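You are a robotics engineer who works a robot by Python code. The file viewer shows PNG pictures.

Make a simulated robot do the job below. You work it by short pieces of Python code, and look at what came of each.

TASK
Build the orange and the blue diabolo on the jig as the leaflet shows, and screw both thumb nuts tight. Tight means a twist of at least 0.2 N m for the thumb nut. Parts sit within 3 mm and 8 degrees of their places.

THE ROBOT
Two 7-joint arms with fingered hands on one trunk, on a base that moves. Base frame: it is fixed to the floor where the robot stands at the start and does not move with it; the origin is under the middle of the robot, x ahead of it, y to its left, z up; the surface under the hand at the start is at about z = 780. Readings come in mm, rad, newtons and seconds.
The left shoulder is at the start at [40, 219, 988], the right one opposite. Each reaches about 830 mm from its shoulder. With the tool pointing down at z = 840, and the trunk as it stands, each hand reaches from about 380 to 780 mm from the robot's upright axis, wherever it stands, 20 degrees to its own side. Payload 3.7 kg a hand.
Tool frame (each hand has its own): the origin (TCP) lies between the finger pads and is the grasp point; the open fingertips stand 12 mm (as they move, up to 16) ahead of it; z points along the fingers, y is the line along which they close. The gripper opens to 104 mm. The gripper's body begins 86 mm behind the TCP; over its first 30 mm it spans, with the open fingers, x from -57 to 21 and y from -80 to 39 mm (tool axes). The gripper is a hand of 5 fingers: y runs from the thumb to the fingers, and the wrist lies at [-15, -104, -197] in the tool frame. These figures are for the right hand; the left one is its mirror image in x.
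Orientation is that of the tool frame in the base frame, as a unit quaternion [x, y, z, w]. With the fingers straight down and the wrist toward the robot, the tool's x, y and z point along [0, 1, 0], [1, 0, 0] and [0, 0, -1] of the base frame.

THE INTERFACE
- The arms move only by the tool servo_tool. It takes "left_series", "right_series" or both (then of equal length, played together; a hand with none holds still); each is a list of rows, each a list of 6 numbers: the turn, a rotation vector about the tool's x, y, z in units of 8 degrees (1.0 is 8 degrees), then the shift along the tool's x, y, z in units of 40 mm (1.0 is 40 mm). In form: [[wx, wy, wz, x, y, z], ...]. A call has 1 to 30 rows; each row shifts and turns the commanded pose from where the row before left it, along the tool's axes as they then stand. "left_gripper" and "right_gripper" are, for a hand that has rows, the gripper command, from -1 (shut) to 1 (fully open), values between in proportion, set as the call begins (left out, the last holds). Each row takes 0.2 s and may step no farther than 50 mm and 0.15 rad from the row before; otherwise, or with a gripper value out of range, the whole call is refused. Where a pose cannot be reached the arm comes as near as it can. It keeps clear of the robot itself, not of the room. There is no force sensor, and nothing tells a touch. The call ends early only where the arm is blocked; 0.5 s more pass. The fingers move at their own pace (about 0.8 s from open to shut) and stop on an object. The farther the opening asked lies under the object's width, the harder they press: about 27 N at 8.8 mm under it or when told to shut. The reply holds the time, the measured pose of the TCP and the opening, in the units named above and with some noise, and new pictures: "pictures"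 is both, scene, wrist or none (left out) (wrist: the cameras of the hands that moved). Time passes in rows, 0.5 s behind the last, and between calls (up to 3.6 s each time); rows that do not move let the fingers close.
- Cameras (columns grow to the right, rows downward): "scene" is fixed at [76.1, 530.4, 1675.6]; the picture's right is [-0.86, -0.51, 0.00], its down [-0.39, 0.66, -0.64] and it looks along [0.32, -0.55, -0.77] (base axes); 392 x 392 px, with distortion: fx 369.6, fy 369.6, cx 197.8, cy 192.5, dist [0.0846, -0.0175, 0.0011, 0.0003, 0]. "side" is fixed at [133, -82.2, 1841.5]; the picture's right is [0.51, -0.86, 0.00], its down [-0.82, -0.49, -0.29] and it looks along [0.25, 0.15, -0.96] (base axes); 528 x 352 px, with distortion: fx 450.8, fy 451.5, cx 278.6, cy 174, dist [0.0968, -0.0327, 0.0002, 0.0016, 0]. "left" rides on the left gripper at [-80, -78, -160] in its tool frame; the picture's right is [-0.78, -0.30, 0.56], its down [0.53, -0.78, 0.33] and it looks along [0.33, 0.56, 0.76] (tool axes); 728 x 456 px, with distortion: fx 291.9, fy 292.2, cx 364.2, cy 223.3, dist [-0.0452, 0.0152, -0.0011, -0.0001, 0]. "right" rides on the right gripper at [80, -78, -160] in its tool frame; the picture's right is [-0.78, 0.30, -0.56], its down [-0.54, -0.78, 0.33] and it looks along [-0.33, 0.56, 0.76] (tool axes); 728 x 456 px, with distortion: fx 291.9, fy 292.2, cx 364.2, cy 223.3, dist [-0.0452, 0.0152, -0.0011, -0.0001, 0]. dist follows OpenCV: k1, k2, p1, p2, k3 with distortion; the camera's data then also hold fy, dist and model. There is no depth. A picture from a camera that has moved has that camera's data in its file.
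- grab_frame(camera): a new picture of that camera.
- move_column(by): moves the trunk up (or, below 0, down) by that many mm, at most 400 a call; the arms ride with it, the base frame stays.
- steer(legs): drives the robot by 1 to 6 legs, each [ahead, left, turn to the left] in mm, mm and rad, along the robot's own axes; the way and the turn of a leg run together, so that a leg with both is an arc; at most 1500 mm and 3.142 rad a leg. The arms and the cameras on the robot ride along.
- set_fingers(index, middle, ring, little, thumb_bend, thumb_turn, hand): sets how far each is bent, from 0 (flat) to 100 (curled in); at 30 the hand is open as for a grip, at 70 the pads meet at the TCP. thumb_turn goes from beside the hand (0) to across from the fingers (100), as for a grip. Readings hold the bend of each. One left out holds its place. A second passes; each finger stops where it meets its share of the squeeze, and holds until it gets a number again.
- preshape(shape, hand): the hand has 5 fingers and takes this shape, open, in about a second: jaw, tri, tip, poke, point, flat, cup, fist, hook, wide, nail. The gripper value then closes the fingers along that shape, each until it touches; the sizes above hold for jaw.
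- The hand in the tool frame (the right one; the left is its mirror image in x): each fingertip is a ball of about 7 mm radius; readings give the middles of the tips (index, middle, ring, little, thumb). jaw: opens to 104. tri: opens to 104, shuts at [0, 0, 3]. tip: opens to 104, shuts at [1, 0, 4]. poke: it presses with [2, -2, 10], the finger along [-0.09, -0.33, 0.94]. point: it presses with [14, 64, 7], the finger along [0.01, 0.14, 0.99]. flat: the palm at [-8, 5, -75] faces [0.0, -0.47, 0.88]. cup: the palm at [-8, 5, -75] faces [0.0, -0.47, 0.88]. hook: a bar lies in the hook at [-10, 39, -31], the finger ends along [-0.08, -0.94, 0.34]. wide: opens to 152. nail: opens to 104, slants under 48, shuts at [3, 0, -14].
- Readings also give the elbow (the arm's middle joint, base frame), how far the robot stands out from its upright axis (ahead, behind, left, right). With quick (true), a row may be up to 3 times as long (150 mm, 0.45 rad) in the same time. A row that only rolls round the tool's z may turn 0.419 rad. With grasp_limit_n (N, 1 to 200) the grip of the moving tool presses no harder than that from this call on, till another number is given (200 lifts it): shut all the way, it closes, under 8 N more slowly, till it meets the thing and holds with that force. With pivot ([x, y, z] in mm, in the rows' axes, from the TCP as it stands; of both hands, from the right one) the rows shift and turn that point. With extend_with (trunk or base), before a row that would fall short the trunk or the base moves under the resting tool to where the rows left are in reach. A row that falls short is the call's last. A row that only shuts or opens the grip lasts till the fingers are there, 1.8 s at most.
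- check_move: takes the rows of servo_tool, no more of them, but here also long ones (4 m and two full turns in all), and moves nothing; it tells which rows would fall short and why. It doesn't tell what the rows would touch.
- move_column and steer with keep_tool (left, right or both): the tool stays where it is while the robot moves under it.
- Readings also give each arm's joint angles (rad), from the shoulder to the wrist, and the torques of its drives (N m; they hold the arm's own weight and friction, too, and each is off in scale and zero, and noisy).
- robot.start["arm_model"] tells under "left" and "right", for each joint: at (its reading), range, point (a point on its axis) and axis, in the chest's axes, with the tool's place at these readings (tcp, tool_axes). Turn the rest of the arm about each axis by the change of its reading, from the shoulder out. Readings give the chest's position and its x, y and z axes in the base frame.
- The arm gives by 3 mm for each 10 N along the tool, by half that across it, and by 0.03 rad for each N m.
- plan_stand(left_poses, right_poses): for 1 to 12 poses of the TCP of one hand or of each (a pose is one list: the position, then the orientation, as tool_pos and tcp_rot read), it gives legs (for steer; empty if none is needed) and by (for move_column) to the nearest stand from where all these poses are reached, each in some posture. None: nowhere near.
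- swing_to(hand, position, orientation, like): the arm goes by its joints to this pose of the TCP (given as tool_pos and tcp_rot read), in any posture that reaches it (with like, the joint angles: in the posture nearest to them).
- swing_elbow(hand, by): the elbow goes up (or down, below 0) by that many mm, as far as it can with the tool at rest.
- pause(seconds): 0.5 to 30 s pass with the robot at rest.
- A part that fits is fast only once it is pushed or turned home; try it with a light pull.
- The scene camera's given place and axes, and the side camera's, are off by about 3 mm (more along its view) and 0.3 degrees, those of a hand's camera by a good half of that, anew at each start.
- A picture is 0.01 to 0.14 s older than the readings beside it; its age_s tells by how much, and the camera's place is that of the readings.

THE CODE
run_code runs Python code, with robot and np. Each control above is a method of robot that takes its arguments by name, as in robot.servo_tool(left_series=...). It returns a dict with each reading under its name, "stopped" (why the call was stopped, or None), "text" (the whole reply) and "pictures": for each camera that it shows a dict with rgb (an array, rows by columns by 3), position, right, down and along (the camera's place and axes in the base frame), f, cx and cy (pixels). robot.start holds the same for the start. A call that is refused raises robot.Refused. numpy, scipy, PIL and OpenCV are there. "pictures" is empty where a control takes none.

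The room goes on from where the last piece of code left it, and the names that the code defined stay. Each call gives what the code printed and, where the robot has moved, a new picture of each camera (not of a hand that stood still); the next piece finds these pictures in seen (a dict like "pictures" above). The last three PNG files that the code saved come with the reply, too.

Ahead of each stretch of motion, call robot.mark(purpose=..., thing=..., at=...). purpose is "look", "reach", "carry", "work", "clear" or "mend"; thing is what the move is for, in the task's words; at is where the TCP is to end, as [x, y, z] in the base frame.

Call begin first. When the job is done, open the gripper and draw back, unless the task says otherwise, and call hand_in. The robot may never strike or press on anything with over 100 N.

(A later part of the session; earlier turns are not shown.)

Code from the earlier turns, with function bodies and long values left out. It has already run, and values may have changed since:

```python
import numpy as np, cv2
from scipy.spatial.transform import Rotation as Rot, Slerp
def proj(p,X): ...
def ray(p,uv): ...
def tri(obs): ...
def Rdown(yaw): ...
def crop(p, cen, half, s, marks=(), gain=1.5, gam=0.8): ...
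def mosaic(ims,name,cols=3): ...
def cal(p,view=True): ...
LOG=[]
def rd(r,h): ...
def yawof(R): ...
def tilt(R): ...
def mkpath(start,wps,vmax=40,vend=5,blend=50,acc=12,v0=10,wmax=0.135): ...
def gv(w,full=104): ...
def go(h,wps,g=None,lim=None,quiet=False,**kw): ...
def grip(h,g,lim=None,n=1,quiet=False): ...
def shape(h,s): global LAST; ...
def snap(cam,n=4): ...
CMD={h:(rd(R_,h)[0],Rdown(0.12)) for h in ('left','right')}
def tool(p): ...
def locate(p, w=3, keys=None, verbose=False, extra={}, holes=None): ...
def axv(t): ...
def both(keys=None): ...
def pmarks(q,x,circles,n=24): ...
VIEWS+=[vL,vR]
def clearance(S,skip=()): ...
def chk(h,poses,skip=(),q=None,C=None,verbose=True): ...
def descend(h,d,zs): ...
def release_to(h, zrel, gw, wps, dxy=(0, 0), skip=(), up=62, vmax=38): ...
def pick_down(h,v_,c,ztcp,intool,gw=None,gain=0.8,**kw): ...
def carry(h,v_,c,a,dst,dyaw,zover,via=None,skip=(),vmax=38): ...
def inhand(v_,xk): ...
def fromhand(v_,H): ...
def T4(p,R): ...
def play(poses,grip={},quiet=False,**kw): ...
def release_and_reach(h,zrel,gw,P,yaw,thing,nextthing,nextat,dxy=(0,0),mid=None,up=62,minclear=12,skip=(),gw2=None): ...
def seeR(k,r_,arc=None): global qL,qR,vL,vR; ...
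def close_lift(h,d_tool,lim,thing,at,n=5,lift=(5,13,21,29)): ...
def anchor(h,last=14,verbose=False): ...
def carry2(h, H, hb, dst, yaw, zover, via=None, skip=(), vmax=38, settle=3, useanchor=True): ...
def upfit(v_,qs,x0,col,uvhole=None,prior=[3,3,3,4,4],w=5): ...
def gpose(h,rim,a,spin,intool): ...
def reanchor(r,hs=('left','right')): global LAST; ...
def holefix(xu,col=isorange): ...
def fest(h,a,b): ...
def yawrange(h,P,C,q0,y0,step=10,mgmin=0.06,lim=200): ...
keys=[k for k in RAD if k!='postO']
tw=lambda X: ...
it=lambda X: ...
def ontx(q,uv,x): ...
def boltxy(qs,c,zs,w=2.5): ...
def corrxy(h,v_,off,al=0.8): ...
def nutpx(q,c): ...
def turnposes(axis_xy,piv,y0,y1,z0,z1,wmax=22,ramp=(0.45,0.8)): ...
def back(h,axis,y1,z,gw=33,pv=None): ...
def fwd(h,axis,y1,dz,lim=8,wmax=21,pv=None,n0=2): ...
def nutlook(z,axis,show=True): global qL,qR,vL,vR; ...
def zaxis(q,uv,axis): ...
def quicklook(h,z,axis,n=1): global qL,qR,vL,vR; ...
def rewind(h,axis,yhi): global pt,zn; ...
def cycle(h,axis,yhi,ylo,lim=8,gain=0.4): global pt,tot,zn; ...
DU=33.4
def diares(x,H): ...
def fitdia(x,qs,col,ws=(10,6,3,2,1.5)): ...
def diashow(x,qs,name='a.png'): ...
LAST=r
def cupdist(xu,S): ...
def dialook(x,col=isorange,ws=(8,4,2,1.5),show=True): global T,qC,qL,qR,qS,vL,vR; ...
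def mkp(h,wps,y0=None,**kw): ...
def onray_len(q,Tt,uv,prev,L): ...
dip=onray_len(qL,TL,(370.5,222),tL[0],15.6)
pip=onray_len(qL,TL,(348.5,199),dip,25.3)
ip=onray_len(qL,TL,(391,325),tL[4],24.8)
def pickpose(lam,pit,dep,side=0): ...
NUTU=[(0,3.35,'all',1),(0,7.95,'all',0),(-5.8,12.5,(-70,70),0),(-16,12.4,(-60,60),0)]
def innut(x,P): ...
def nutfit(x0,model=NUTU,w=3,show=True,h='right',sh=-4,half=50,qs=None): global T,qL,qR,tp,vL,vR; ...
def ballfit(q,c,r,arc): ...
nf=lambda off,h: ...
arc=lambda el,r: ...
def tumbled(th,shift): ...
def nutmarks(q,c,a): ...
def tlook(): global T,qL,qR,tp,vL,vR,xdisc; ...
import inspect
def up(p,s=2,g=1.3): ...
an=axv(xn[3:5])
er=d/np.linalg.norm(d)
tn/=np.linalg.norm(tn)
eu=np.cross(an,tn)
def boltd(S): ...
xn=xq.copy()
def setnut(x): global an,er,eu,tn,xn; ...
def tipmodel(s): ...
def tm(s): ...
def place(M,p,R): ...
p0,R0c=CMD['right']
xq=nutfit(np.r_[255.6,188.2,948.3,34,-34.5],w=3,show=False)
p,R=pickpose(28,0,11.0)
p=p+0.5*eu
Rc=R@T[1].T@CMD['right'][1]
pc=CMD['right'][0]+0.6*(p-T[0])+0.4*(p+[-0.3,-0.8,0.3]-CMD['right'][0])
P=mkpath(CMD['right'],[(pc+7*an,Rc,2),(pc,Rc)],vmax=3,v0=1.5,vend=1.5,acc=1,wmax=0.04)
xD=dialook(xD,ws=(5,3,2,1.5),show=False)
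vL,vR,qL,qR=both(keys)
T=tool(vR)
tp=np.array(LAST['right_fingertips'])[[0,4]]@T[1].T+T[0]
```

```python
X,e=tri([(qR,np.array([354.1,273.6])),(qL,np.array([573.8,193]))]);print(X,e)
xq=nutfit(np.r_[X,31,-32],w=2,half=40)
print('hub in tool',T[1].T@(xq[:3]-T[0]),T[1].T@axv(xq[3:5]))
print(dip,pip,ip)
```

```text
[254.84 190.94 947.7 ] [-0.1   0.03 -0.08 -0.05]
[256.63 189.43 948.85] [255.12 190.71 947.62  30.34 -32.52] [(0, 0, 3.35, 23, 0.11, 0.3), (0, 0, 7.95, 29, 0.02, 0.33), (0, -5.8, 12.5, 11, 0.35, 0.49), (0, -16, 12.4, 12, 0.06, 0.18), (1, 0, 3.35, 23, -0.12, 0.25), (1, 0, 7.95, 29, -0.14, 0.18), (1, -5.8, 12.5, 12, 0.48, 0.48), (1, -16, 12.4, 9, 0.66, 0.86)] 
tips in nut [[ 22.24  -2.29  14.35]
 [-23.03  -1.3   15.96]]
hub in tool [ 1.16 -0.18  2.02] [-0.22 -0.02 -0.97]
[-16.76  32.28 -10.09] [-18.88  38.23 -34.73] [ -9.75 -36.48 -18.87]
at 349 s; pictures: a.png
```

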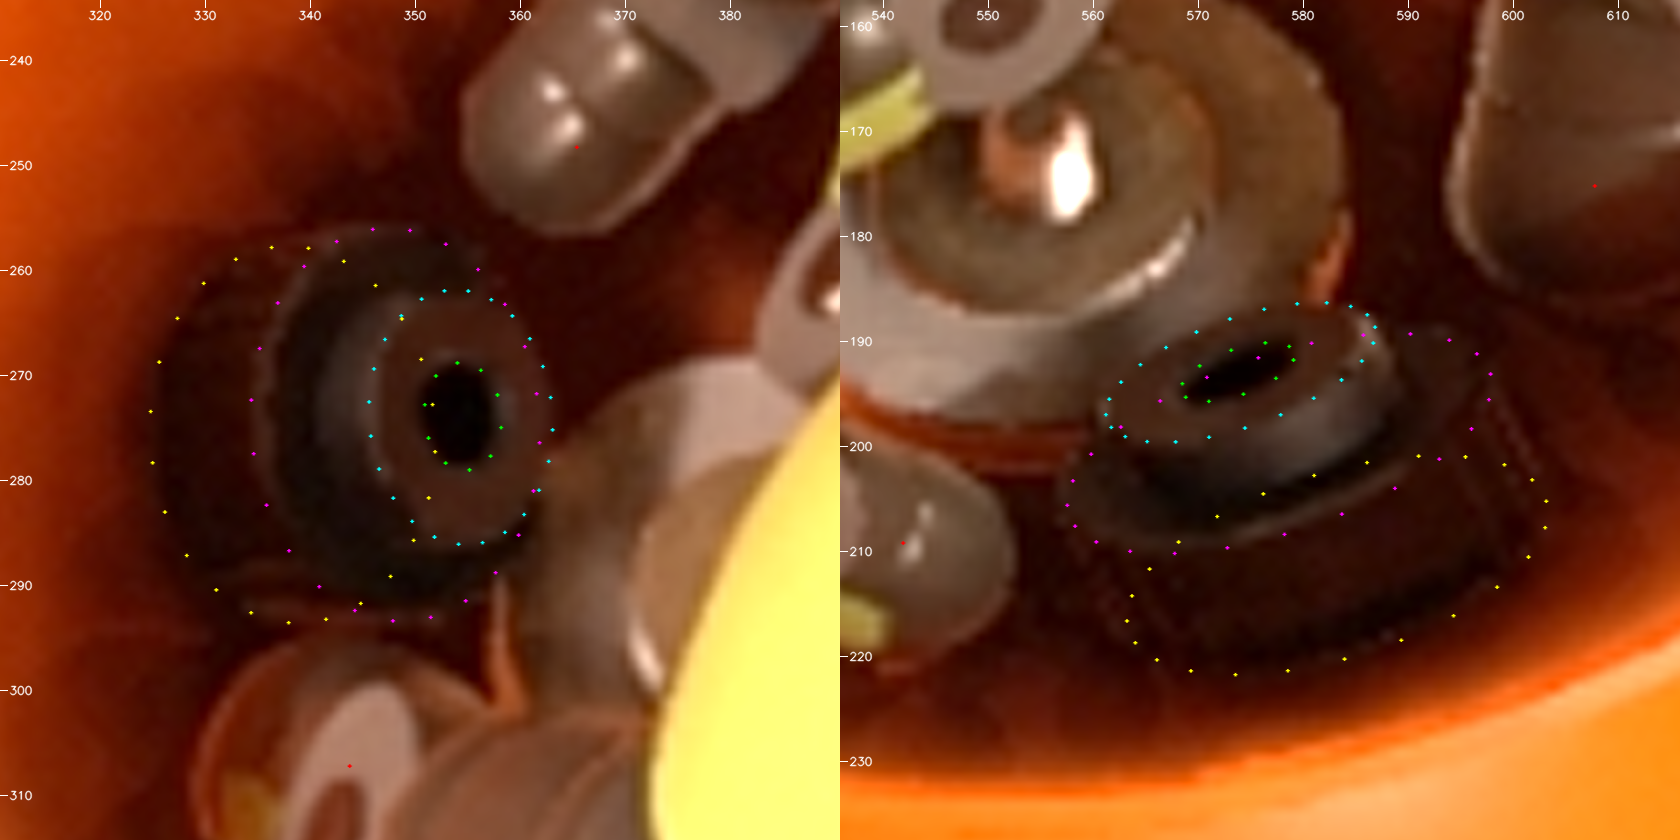

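```python
p0,R0c=CMD['right']
play({'right':[(p0+t*(3.5*er+[0,0,0.8]),R0c) for t in(.4,.8,1)]},quiet=True)
grip('right',gv(14),lim=2,n=1)
v1=snap('left',1);v2=snap('right',1)
p0,R0c=CMD['right']
if LAST['right_width']>27: grip('right',gv(14),lim=2,n=1)
play({'right':[(p0+t*(15*an+3*eu),R0c) for t in(.1,.3,.55,.8,1)]})
vR=snap('right',1);vL=snap('left',1)
mosaic([crop(v2,(352,278),42,10,[],2.6),crop(v1,(578,196),42,10,[],2.6),crop(vR,(352,278),42,10,[],2.6),crop(vL,(575,190),42,10,[],2.6)],'a.png',cols=2)
```

```text
right pos [252.  191.5 947.9] yaw 44.6 tilt [-19.01  19.06] err [-0.75  0.15 -1.71] w 21.1 q [ 1.61  0.29 -1.18  2.01 -1.67  1.19 -1.99]
   tips [[2.0, 14.9, 4.2], [-8.9, -4.4, -49.9], [-25.0, -7.0, -57.9], [-35.9, -7.9, -64.6], [0.2, -18.8, 3.5]] bend [64.0, 95.0, 97.0, 98.0, 62.0, 100.0]
right pos [257.8 185.7 961.1] yaw 44.3 tilt [-19.07  19.14] err [-0.55  0.06 -1.55] w 16.6 q [ 1.63  0.3  -1.15  1.98 -1.62  1.21 -2.02]
   tips [[0.7, 13.8, 4.2], [-9.5, -4.0, -51.5], [-24.9, -6.2, -59.1], [-35.6, -6.9, -64.0], [0.1, -14.4, 2.1]] bend [65.0, 95.0, 98.0, 98.0, 63.0, 100.0]
at 353 s; pictures: scene, right, side, a.png
```

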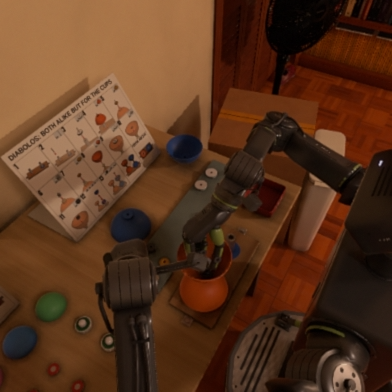

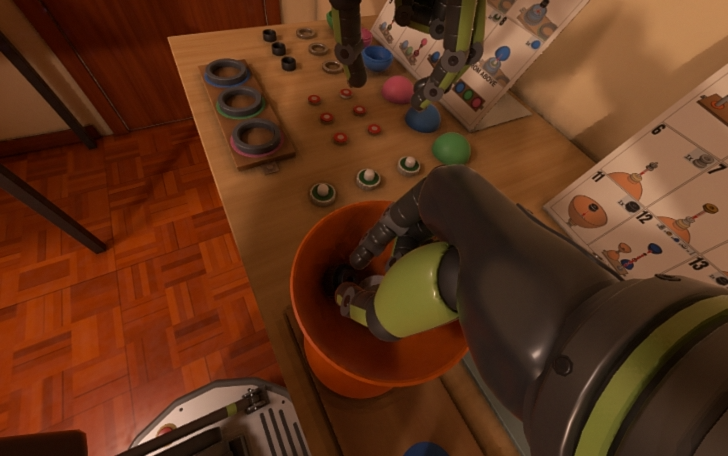

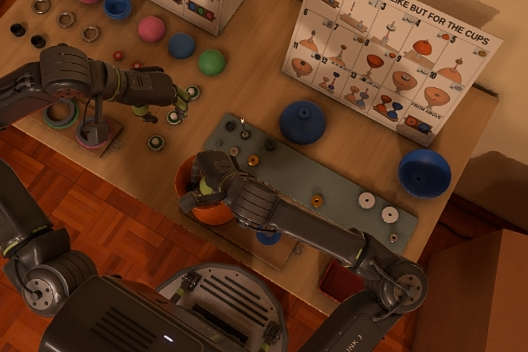

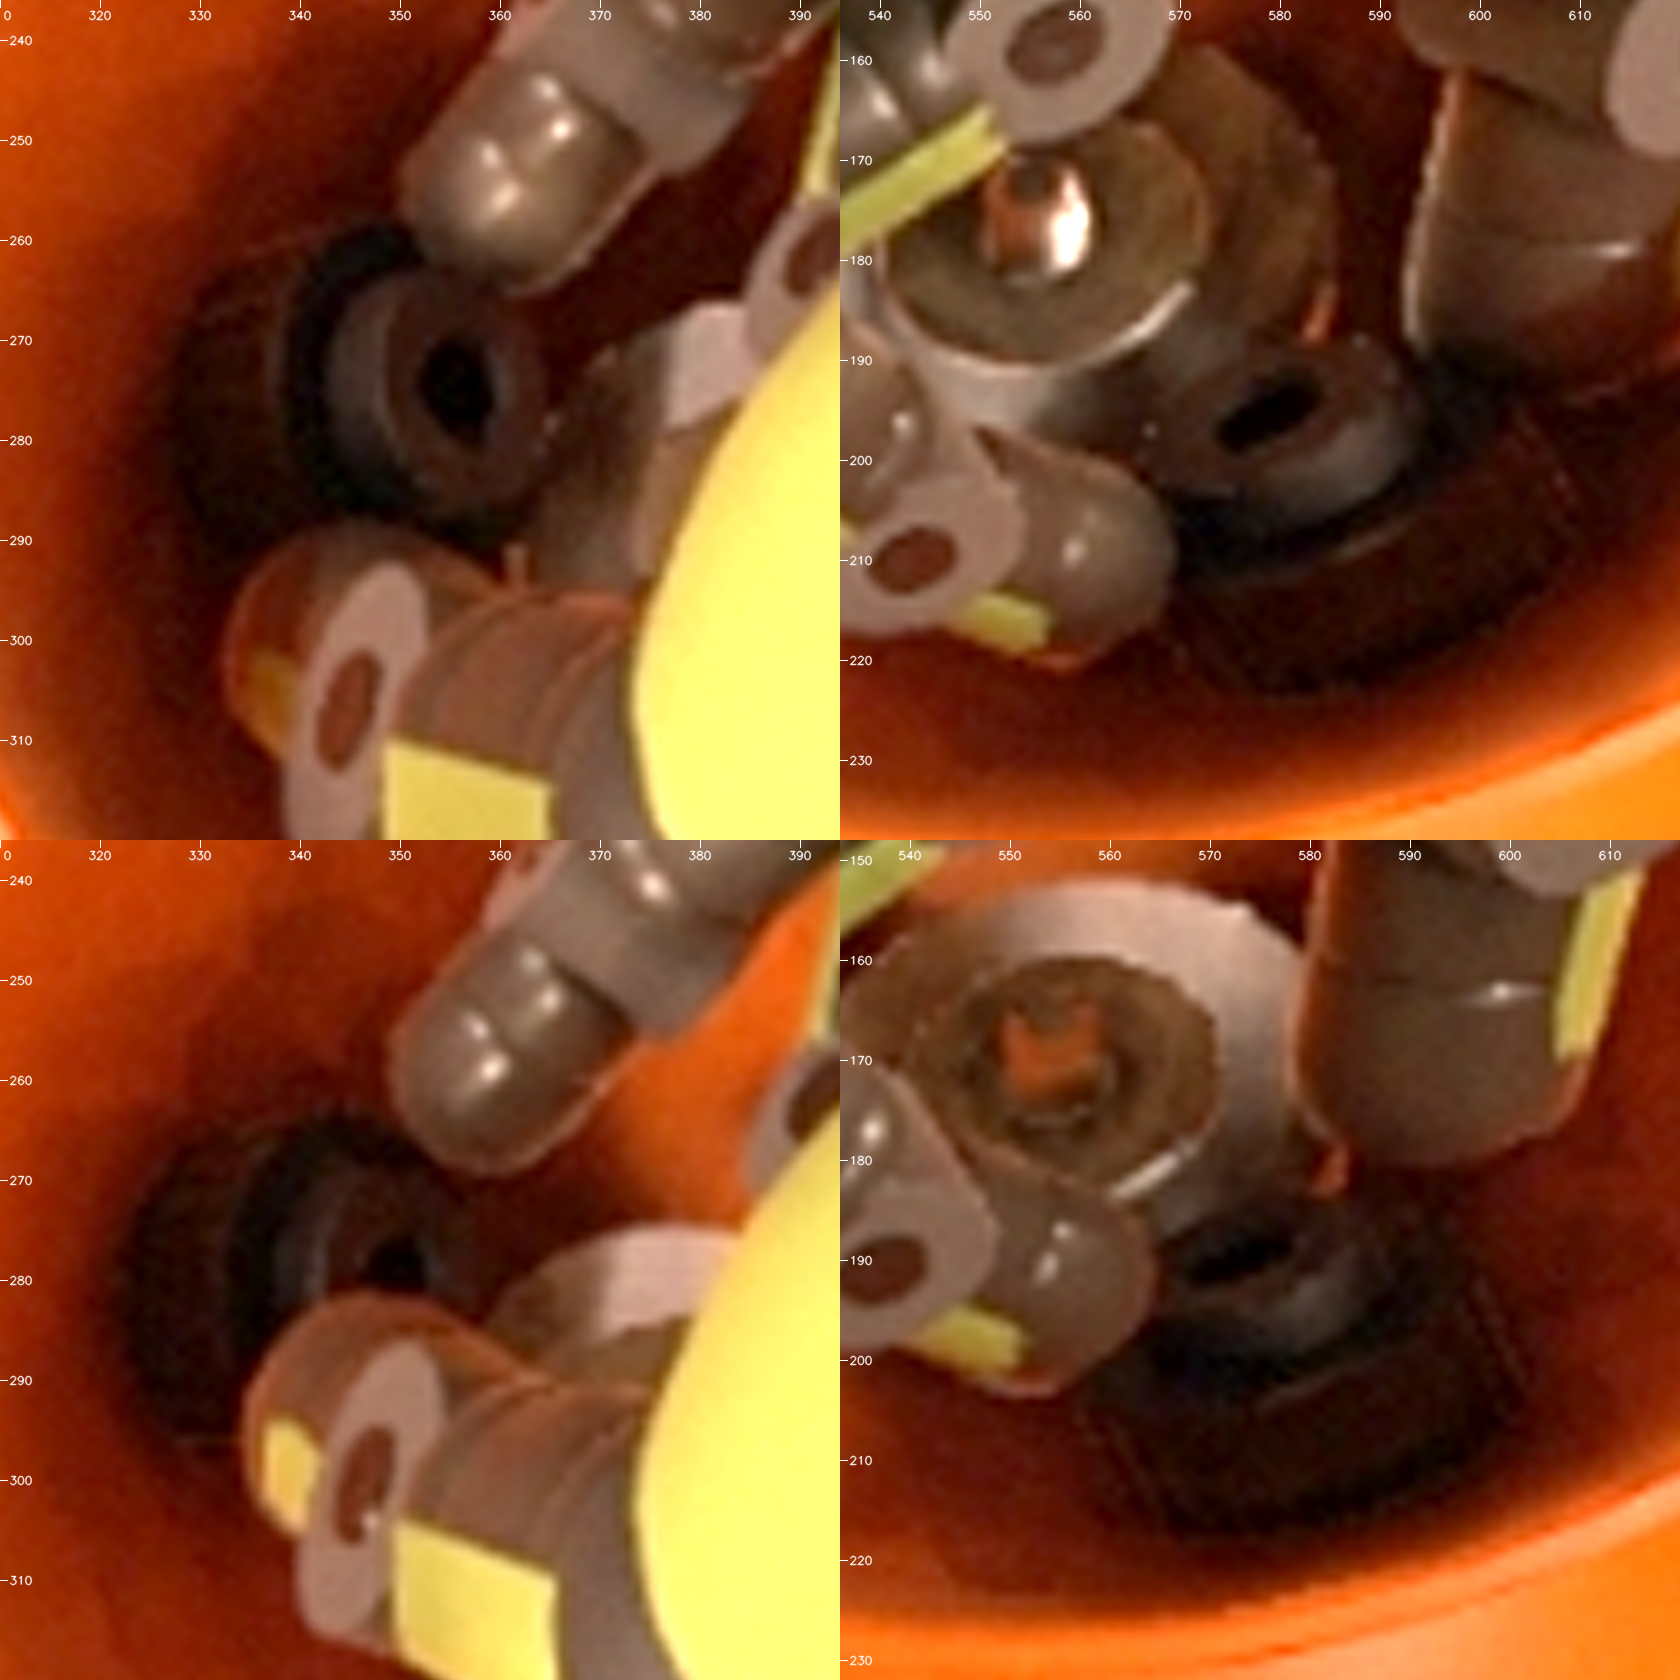

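```python
p,R=pickpose(15,0,16)
tg=np.array([264,180,1008.])
robot.mark(purpose='mend',thing='thumb nut',at=[float(a) for a in tg])
go('right',[(tg,R)],vmax=16,v0=6,vend=4,acc=6,wmax=0.08)
shape('right','nail')
p1=np.array([262,182,990.])
play({'right':[(tg+(p1-tg)*t,R) for t in(0,0,0,.2,.5,.8,1)]},{'right':gv(22)},grasp_limit_n=12)
vL,vR,qL,qR=both(keys);T=tool(vR)
tp=np.array(LAST['right_fingertips'])@T[1].T+T[0]
mosaic([crop(qR,(390,265),105,4.5,[proj(qR,tp)],2.0),crop(qL,proj(qL,T[0]+[0,0,30])[0],105,4.5,[proj(qL,tp)],2.0)],'a.png')
```

```text
right pos [ 262.8  180.1 1005.4] yaw 44.3 tilt [-10.56  10.61] err [-1.2  0.1 -2.6] w 11.3 q [ 1.84  0.22 -1.14  1.88 -1.57  1.38 -2.08]
   tips [[1.1, 14.1, 5.3], [-9.2, -3.4, -46.9], [-25.0, -6.7, -55.1], [-35.3, -8.5, -61.5], [-0.4, -14.7, 3.1]] bend [63.0, 93.0, 95.0, 96.0, 65.0, 100.0]
right pos [ 262.6  180.3 1005.1] yaw 44.3 tilt [-10.56  10.61] err [-1.4  0.3 -2.9] w 95.5 q [ 1.84  0.22 -1.14  1.88 -1.57  1.38 -2.08]
   tips [[0.7, 54.8, 3.3], [-9.2, -3.4, -46.9], [-25.0, -6.7, -55.1], [-35.3, -8.5, -61.5], [-0.3, -56.4, 3.0]] bend [32.0, 93.0, 95.0, 96.0, 33.0, 98.0]
right pos [262.2 182.5 987.3] yaw 44.3 tilt [-10.56  10.61] err [ 0.2  0.5 -2.7] w 22.4 q [ 1.81  0.23 -1.16  1.92 -1.61  1.36 -2.05]
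   tips [[2.0, 18.5, -13.8], [-9.2, -3.4, -46.9], [-25.0, -6.7, -55.1], [-36.3, -8.0, -61.6], [2.3, -19.0, -14.8]] bend [72.0, 93.0, 95.0, 96.0, 50.0, 100.0]
at 359 s; pictures: scene, right, side, a.png
```

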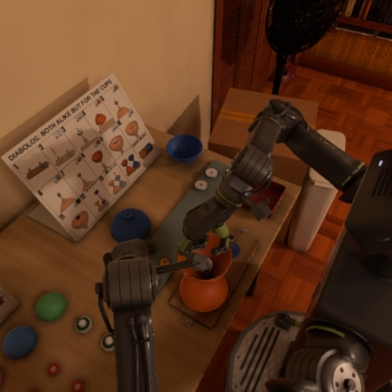

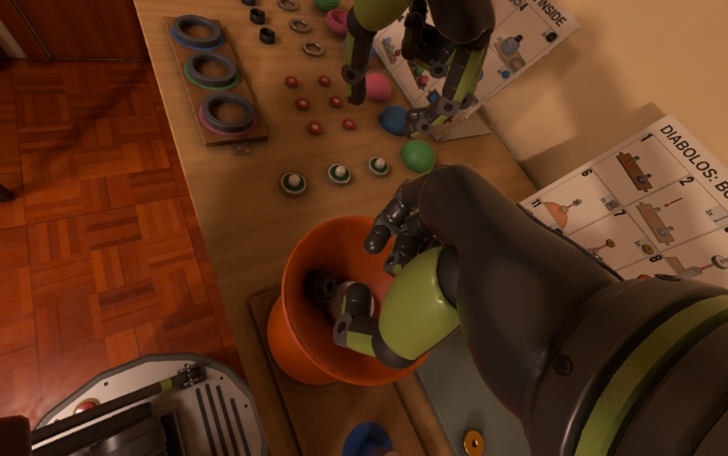

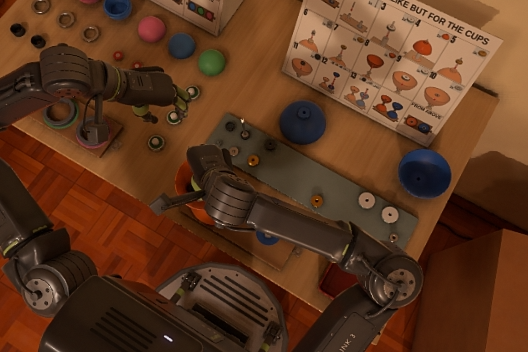

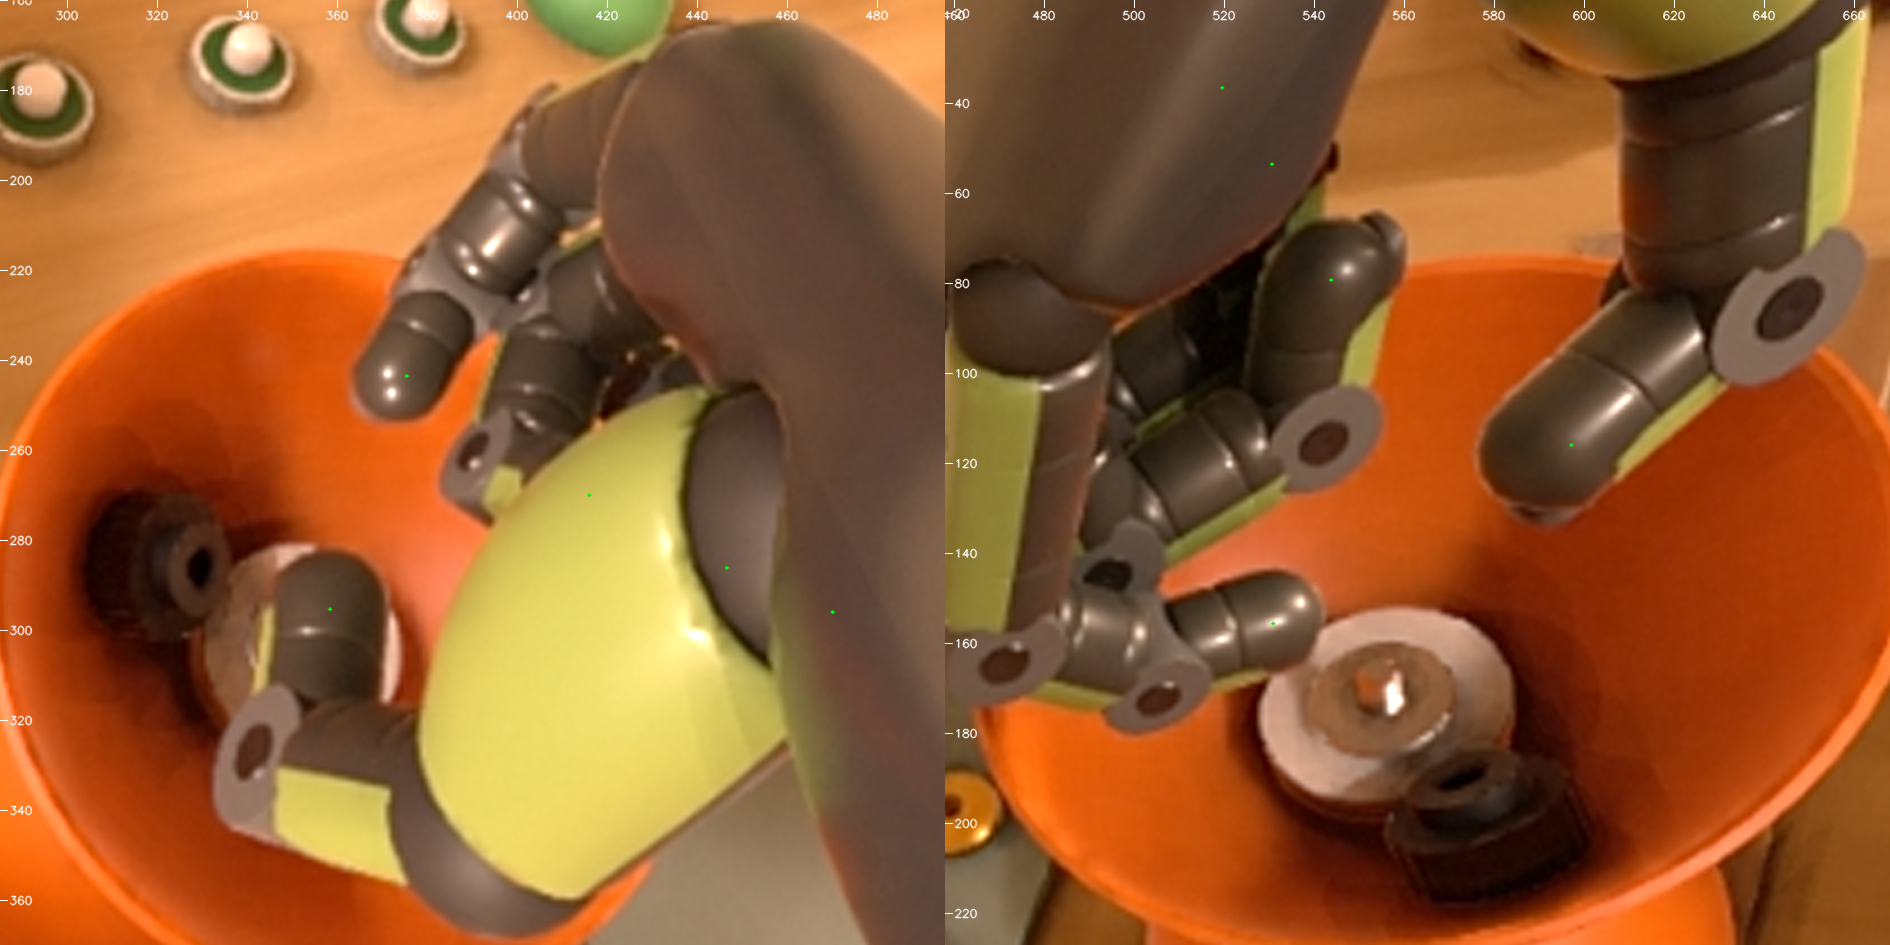

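```python
def it_(X): return (T[1].T@(X-T[0])).round(1)
for nm,a,b in[('thumb IP',(341.8,327.2),(645.5,85.5)),('idx DIP',(377,219.5),(505.5,172.3)),('idx PIP',(400.5,187),(471,164.5)),('mid DIP',(390,260),(542,115.5)),('thumb tip',(358.5,294.5),(591,116.5)),('idx tip',(373.5,243.5),(530.5,155))]:
    X,e=tri([(qR,np.array(a)),(qL,np.array(b))]);print(nm,it_(X),e.round(1))
def ontx_(q,uv,x0):
    o=q['position'];d=np.ravel(ray(q,np.array(uv,float)));o2=T[1].T@(o-T[0]);d2=T[1].T@d;return (o2+d2*(x0-o2[0])/d2[0]).round(1)
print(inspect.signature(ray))
for nm,uv,x0 in [('thumb nail',(588,132.5),2.3),('thumb IP out',(662,74),2),('thumb IP low',(640,102),4),('thumb up out',(663,20),2),('idx DIP low',(500,179),3),('idx PIP out',(455,170),4),('idx PIP low',(466,173),4),('idx prox out',(455,130),4),('mid PIP',(494,144),-2)]:
    print(nm,ontx_(qL,uv,x0))
mosaic([crop(qL,(560,110),(130,110),7,[proj(qL,tp)],2.0)],'a.png')
```

```text
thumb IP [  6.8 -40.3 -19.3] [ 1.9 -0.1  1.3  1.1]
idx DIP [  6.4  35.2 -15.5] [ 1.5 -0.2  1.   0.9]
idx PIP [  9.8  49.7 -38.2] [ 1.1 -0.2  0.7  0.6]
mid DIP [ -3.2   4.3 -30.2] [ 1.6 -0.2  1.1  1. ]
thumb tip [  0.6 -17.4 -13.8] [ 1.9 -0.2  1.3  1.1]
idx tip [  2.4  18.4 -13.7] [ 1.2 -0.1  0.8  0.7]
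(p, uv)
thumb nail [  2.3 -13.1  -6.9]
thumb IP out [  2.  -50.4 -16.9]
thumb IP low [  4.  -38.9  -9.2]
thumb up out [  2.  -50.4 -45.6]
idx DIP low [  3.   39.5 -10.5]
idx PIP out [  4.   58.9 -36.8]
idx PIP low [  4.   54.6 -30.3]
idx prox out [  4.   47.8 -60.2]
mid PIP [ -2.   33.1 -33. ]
at 359 s; pictures: a.png
```

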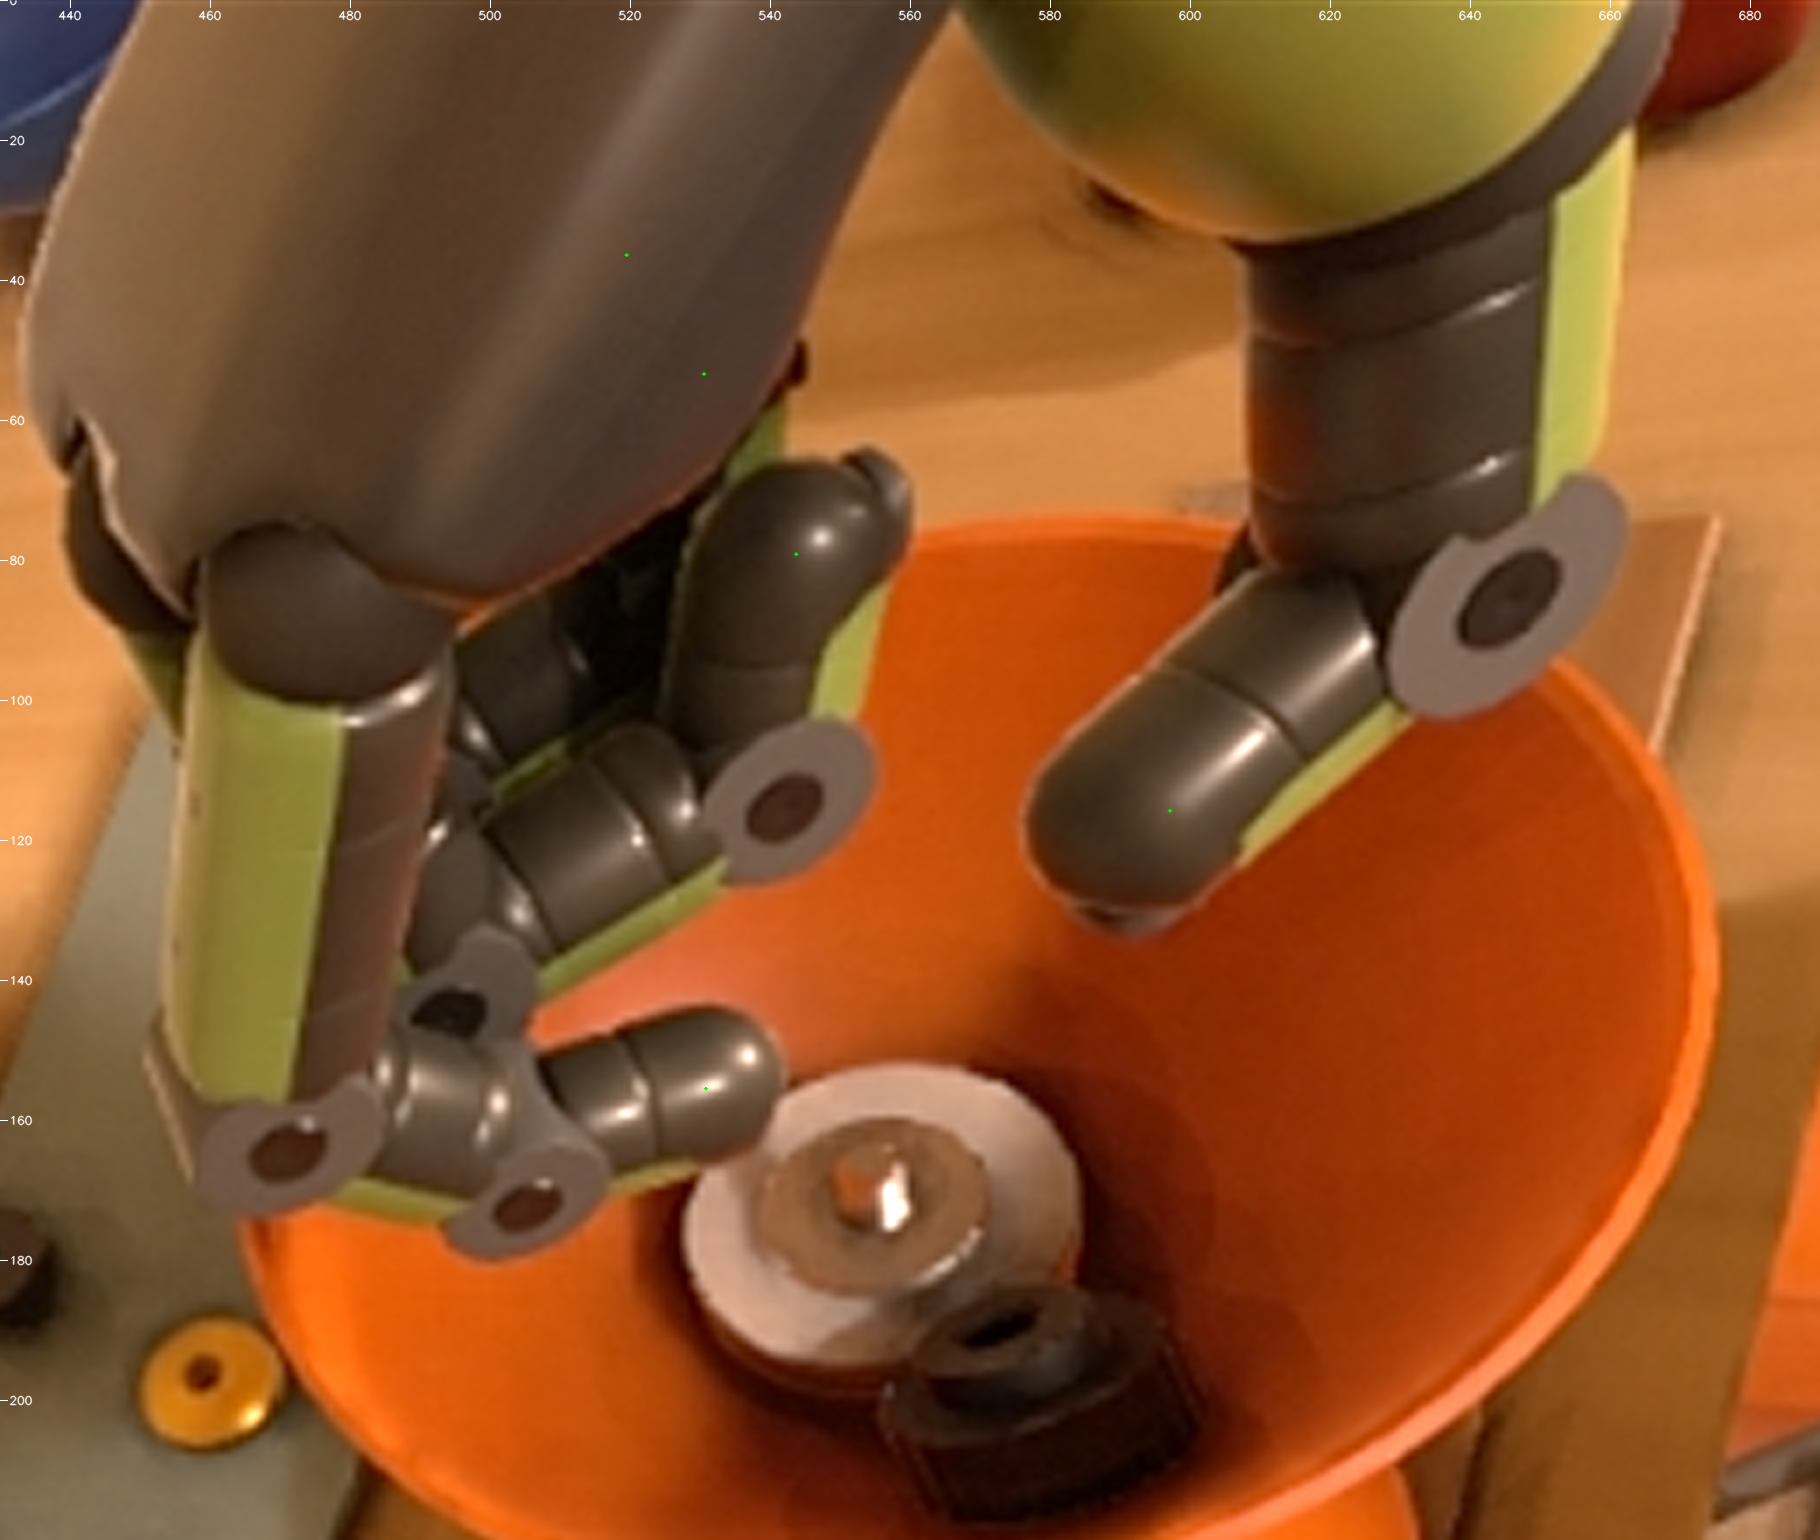

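```python
def nailmodel(s):
    k=s-18.6
    I=np.array([[2.2,s,-13.8,7],[1.5,35.2+.95*k,-15.5,7],[3,49.7+.7*k,-38.2,8],[5,38,-78,10]]);Th=np.array([[2.2,-s,-14.5,7.7],[1,-40.3-.9*k,-19.3,8.7],[0,-41-.5*k,-50,10.5]])
    out=[[[2.2,s-5.5,-6.6,0.3],[2.2,-s+5.5,-6.9,0.3]]]
    for M in(I,Th):
        for a in range(len(M)-1): out.append(M[a]+(M[a+1]-M[a])*np.linspace(0,1,5)[:,None])
    out.append([[-9,4.3,-30.2,7.5],[-9,30,-33,8],[-25,2,-38,7.5],[-25,27,-40,8],[-38,-2,-47,7.5],[-44,18,-50,8],[-48,15,-68,10],[-48,10,-85,12]])
    return np.concatenate(out)
def nailpose(lam,psi,pit,hn,off=0,lat=0):
    R=Rot.from_rotvec(tn*np.radians(lam)).as_matrix()@Rdown(np.degrees(np.arctan2(tn[1],tn[0])))
    R=Rot.from_rotvec(an*np.radians(psi)).as_matrix()@R@Rot.from_rotvec([np.radians(pit),0,0]).as_matrix()
    c=xn[:3]+(hn-16)*an+off*eu+lat*R[:,1];return c-R@np.array([2.2,0,-6.75]),R
xD=dialook(xD,ws=(4,3,2,1.5),show=False)
xq=nutfit(np.r_[255.6,188.2,948.3,33,-33.5],w=3,show=False);setnut(np.r_[xq[:3],0.5*(xq[3:]+[33,-33.5])])
xu0=np.r_[xD[:3]+DU*axv(xD[3:5]),xD[3:5]]
M=nailmodel(15.3);res_=[]
for lam in range(0,36,5):
  for psi in range(-30,41,10):
    for pit in range(-8,9,2):
        p,R=nailpose(lam,psi,pit,13);S=place(M,p,R);dd=cupdist(xu0,S)[0]
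        res_.append((min(dd.min(),boltd(S).min()),lam,psi,pit,dd[2:17].min(),dd[17:27].min(),dd[27:].min(),boltd(S).min()))
res_.sort(reverse=True)
print(np.array(res_[:25]).round(1))
print(np.array([r for r in res_ if r[2]==0][:8]).round(1))
```

```text
tcp [ 340.02  298.41 1015.47] dia [272.16 171.87 879.02   0.21   0.03] e 0.21 tilt 0.2 dir 9 head top [272.07 171.86 855.02]
[261.37 183.45 989.86] [254.33 189.38 950.12  33.83 -35.51] [(0, 0, 3.35, 22, -0.3, 0.52), (0, 0, 7.95, 24, -0.14, 0.37), (0, -5.8, 12.5, 14, -0.11, 0.28), (0, -16, 12.4, 17, 0.14, 0.2), (1, 0, 3.35, 12, -0.09, 0.84), (1, 0, 7.95, 17, 0.01, 0.65), (1, -5.8, 12.5, 12, 0.59, 0.59), (1, -16, 12.4, 9, 0.25, 0.53)] 
tips in nut [[ 20.12  29.67  61.54]
 [-17.36  30.55  62.9 ]]
[[ 1.9 30.  40.   6.   1.9  2.4  6.8 10.2]
 [ 1.8 25.  40.   6.   1.8  2.1 10.8 11. ]
 [ 1.7 20.  40.   6.   1.7  1.7 15.3 11.8]
 [ 1.6 30.  30.   6.   1.6  2.3  3.1 11.6]
 [ 1.5 25.  30.   6.   1.5  2.   9.4 13.1]
 [ 1.5 20.  30.   6.   1.5  1.6 13.2 14. ]
 [ 1.2 30.  40.   4.   2.9  1.2  7.4 10.4]
 [ 1.2 30.  30.   4.   2.6  1.2  3.3 11.1]
 [ 1.2 15.  40.   6.   1.6  1.2 15.8 12.7]
 [ 1.2 15.  30.   6.   1.2  1.2 14.8 14.8]
 [ 1.  25.  40.   4.   2.8  1.  11.4 11.1]
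 [ 1.  25.  20.   4.   2.1  1.   6.7 11.5]
 [ 1.  25.  30.   4.   2.5  1.  10.1 12.6]
 [ 0.9 30.  40.   8.   0.9  3.5  6.1 10.1]
 [ 0.9 35.  40.   8.   0.9  3.7  0.9  9.2]
 [ 0.9 35.  40.   6.   1.9  2.5  0.9  9.5]
 [ 0.9 25.  40.   8.   0.9  3.1 10.1 11. ]
 [ 0.8 20.  40.   8.   0.8  2.7 14.  11.8]
 [ 0.8 35.  40.   4.   2.9  1.3  0.8  9.7]
 [ 0.7 15.  40.   8.   0.7  2.2 14.4 12.7]
 [ 0.7 20.  20.   4.   1.9  0.7 12.7 13.3]
 [ 0.6 20.  40.   4.   2.7  0.6 16.1 11.9]
 [ 0.6 20.  30.   4.   2.4  0.6 14.  14.1]
 [ 0.6 10.  30.   6.   0.7  0.6 14.9 15.6]
 [ 0.6 30.  30.   8.   0.6  3.4  2.9 12.1]]
[[-0.7 25.   0.   2.  -0.7  0.3  2.7  9.2]
 [-0.9 25.   0.   0.   0.8 -0.9  3.4  9.1]
 [-1.1 20.   0.   0.   0.4 -1.1  9.7 11.3]
 [-1.3 20.   0.   2.  -1.3  0.   9.  11.3]
 [-1.3 15.   0.   0.  -0.1 -1.3 16.  13.4]
 [-1.6 30.   0.   0.   1.2 -0.7 -1.6  7. ]
 [-1.7 10.   0.   0.  -0.8 -1.7 16.3 15.4]
 [-1.8 30.   0.  -2.   2.8 -1.8 -1.2  6.9]]
at 359 s; pictures: none, as the robot has not moved
```

```python
setnut(np.r_[255.2,188.6,948.9,33,-33.5]);xu0=np.r_[272.3,171.3,912.4,0,0]
NP=(23,30,5.5)
p,R=nailpose(*NP,13);print(p,yawof(R),tilt(R))
ph=p+np.array([0,0,8.])+3*an
print('hover',ph,'nail mid in nut',innut(xn,(ph+R@[2.2,0,-6.75])[None]))
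off=CMD['right'][0]-T[0];print(off)
P=mkpath(CMD['right'],[(ph+[1,-1,20],R,10),(ph+[0,-0.7,1.0],R)],vmax=9,v0=5,vend=2.5,acc=3,wmax=0.07)
for p_,R_ in P:
    S=place(nailmodel(16.5),p_,R_);print(p_.round(1),cupdist(xu0,S)[0].min().round(1),boltd(S).min().round(1))
w,sim=chk('right',P,skip=('O',));print(sim[-1][0])
```

```text
[254.37 191.75 939.83] 69.2419095668857 [-12.02  19.27]
hover [255.8  190.29 950.03] nail mid in nut [[ 0.    5.44 21.87]]
[ 0.63 -1.45  0.14]
[261.5 182.7 988.1] 27.4 48.5
[260.8 183.6 985.5] 24.2 45.7
[260.2 184.6 982.9] 21.2 42.8
[259.5 185.6 980.3] 18.5 39.8
[258.8 186.5 977.6] 16.4 36.7
[258.1 187.5 975. ] 14.9 33.7
[257.4 188.4 972.2] 14.2 30.6
[256.6 189.3 965.6] 12.8 24.5
[256.2 189.5 959.1] 8.7 19.7
[256.  189.5 954.2] 6.8 16.6
[255.8 189.6 951. ] 6.0 14.9
right rows 11 ikerr 0.0 margin 0.39 {'arm': (71,), 'table': (92, 10, 7), 'B': (138, 10, 40), 'b2': (158, 10, 41)}
[ 1.51  0.33 -1.12  1.99 -1.58  1.05 -2.61]
at 359 s; pictures: none, as the robot has not moved
```

```python
robot.mark(purpose='mend',thing='thumb nut',at=[float(a) for a in ph])
play({'right':P},{'right':gv(17)},grasp_limit_n=12)
def naillook(x0,w=3,half=44):
    global xq,tp
    xq=nutfit(x0,w=w,show=False)
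    t=np.array(LAST['right_fingertips'])[[0,4]];nl=t+[[0,-5.5,7.2],[0,5.5,7.6]]
    F=T[1].T@(xq[:3]-T[0]);a=T[1].T@axv(xq[3:5]);d=nl-F;h=d@a;lat=d-np.outer(h,a)
    print('hub end in tool',F.round(1),'axis',a.round(2),'nails h',(h+16).round(1),'lateral',lat.round(1).tolist())
    mosaic([crop(q,proj(q,xq[:3])[0],half,420/half,pmarks(q,xq,NUTU)+[proj(q,np.r_[t,nl]@T[1].T+T[0])],2.6) for q in(qR,qL)],'a.png')
naillook(xn)
```

```text
right pos [255.2 190.8 948.5] yaw 68.9 tilt [-12.05  19.38] err [-0.6   1.21 -2.53] w 17.9 q [ 1.49  0.33 -1.11  2.   -1.59  1.06 -2.6 ]
   tips [[3.7, 15.5, -14.1], [-9.2, -3.4, -46.9], [-24.7, -6.2, -55.8], [-36.3, -8.0, -61.6], [3.6, -15.6, -15.7]] bend [73.0, 93.0, 95.0, 96.0, 50.0, 100.0]
[254.9  190.89 950.38] [255.57 188.29 948.61  41.31 -40.98] [(0, 0, 3.35, 15, -0.37, 0.65), (0, 0, 7.95, 18, -0.57, 0.61), (0, -5.8, 12.5, 13, 0.26, 0.44), (0, -16, 12.4, 13, -0.03, 0.72), (1, 0, 3.35, 16, -0.35, 0.74), (1, 0, 7.95, 13, 0.4, 0.67), (1, -5.8, 12.5, 11, -0.12, 0.22), (1, -16, 12.4, 11, 0.19, 0.21)] 
tips in nut [[ 12.01  19.21  23.76]
 [-15.54   5.96  29.74]]
hub end in tool [-1.8 -2.6  0.6] axis [-0.46 -0.15 -0.88] nails h [18.2 22.3] lateral [[6.6, 12.9, -5.5], [8.3, -6.6, -3.2]]
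at 361 s; pictures: scene, right, side, a.png
```

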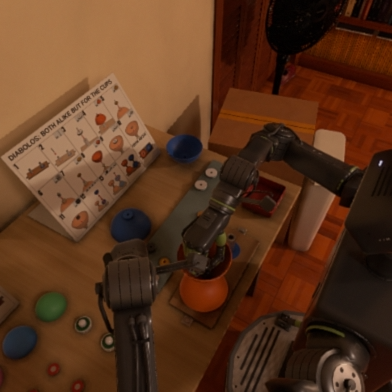

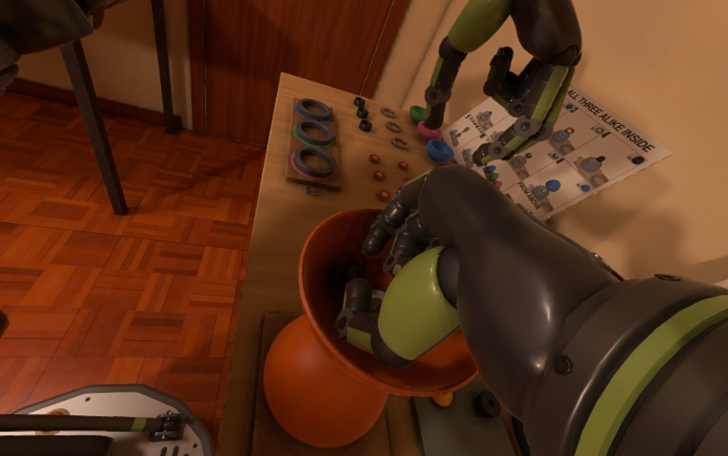

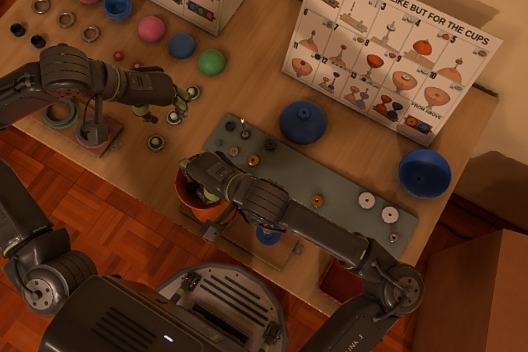

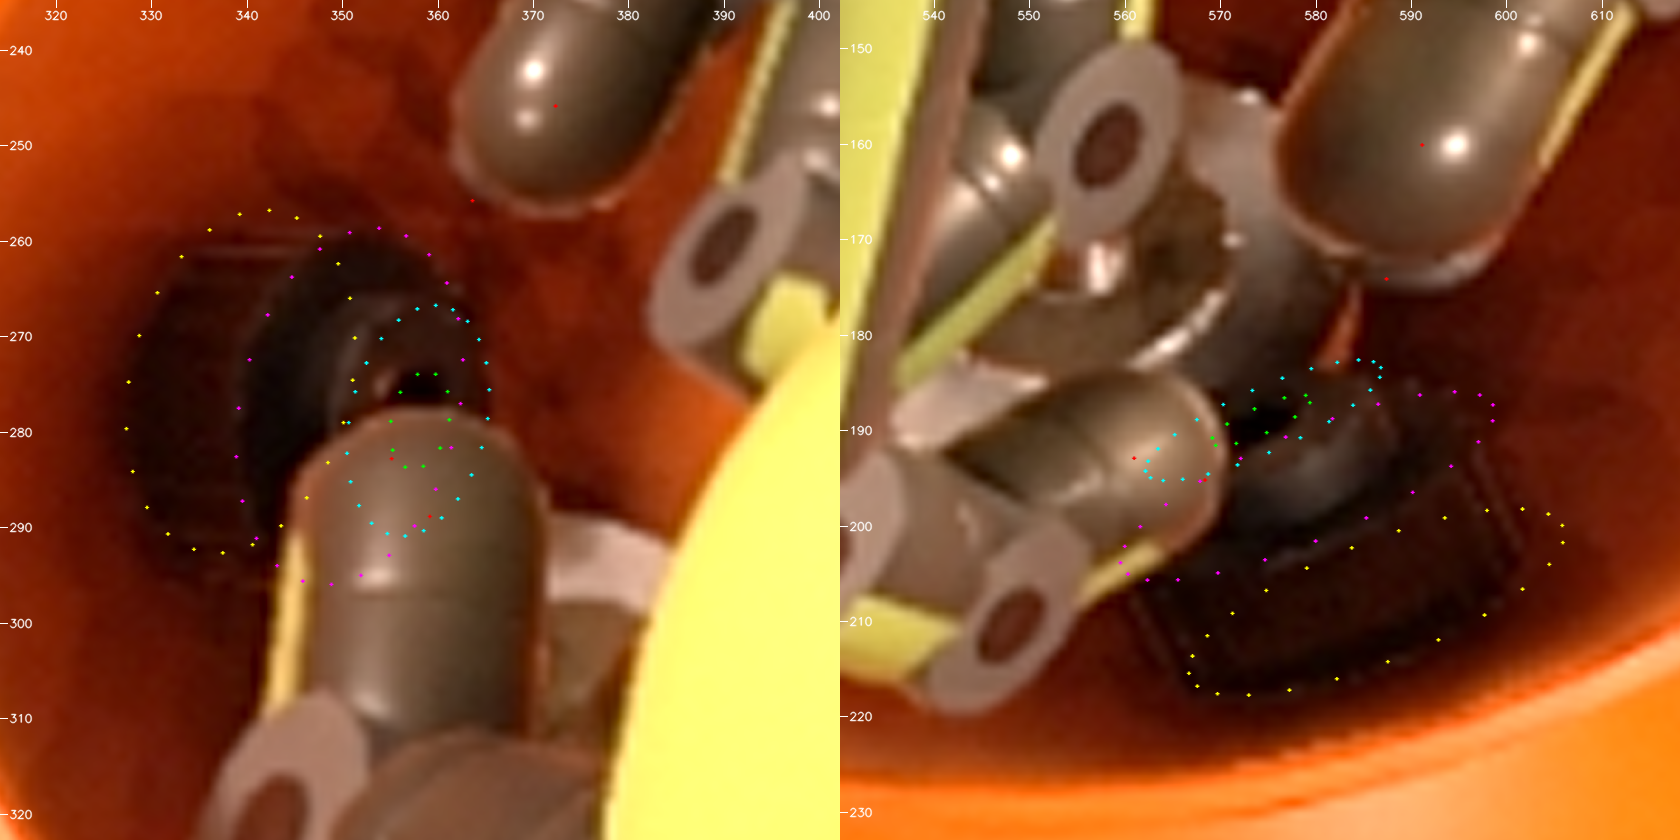

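```python
setnut(np.r_[255.5,188.4,948.7,33,-33.5])
NM=np.array([3.0,0,-7.2])
def nailrel():
    c=T[0]+T[1]@NM;d=c-xn[:3];h=d@an;l=d-h*an;y=T[1][:,1]-an*(an@T[1][:,1]);y/=np.linalg.norm(y)
    return h+16,l@y,l@np.cross(y,-an),l
print(nailrel()[:3])
h_,_,_,l=nailrel()
dv=-l+(17.8-h_)*an
play({'right':[(CMD['right'][0]+t*dv,CMD['right'][1]) for t in(.25,.58,.86,1)]})
naillook(xn,w=2.5,half=36);print(nailrel()[:3])
```

```text
(np.float64(21.468580301991075), np.float64(2.9720723562622675), np.float64(7.08020731626583))
right pos [258.8 187.4 940.6] yaw 68.9 tilt [-12.05  19.38] err [ 0.33 -0.45 -2.54] w 17.9 q [ 1.47  0.34 -1.11  2.   -1.6   1.05 -2.61]
   tips [[3.7, 15.5, -14.1], [-9.2, -3.4, -46.9], [-24.7, -6.2, -55.8], [-36.3, -8.0, -61.6], [3.6, -15.6, -15.7]] bend [73.0, 93.0, 95.0, 96.0, 50.0, 100.0]
[258.91 187.99 941.41] [256.09 188.47 947.59  33.88 -36.42] [(0, 0, 3.35, 18, 0.44, 0.69), (0, 0, 7.95, 19, 0.04, 0.24), (0, -5.8, 12.5, 10, 0.78, 0.78), (0, -16, 12.4, 8, -0.07, 0.25), (1, 0, 3.35, 19, 0.01, 0.11), (1, 0, 7.95, 17, -0.33, 0.46), (1, -5.8, 12.5, 9, -0.07, 0.43), (1, -16, 12.4, 4, 0.71, 0.71)] 
tips in nut [[ 12.63   9.4   22.91]
 [-14.71  -4.43  28.52]]
hub end in tool [ 4.6  1.  -4.9] axis [-0.36 -0.13 -0.93] nails h [17.  20.8] lateral [[-0.6, 9.1, -1.1], [0.7, -10.5, 1.2]]
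(np.float64(18.200194752243906), np.float64(-0.8055375337314642), np.float64(-1.8573611642586958))
at 362 s; pictures: scene, right, side, a.png
```

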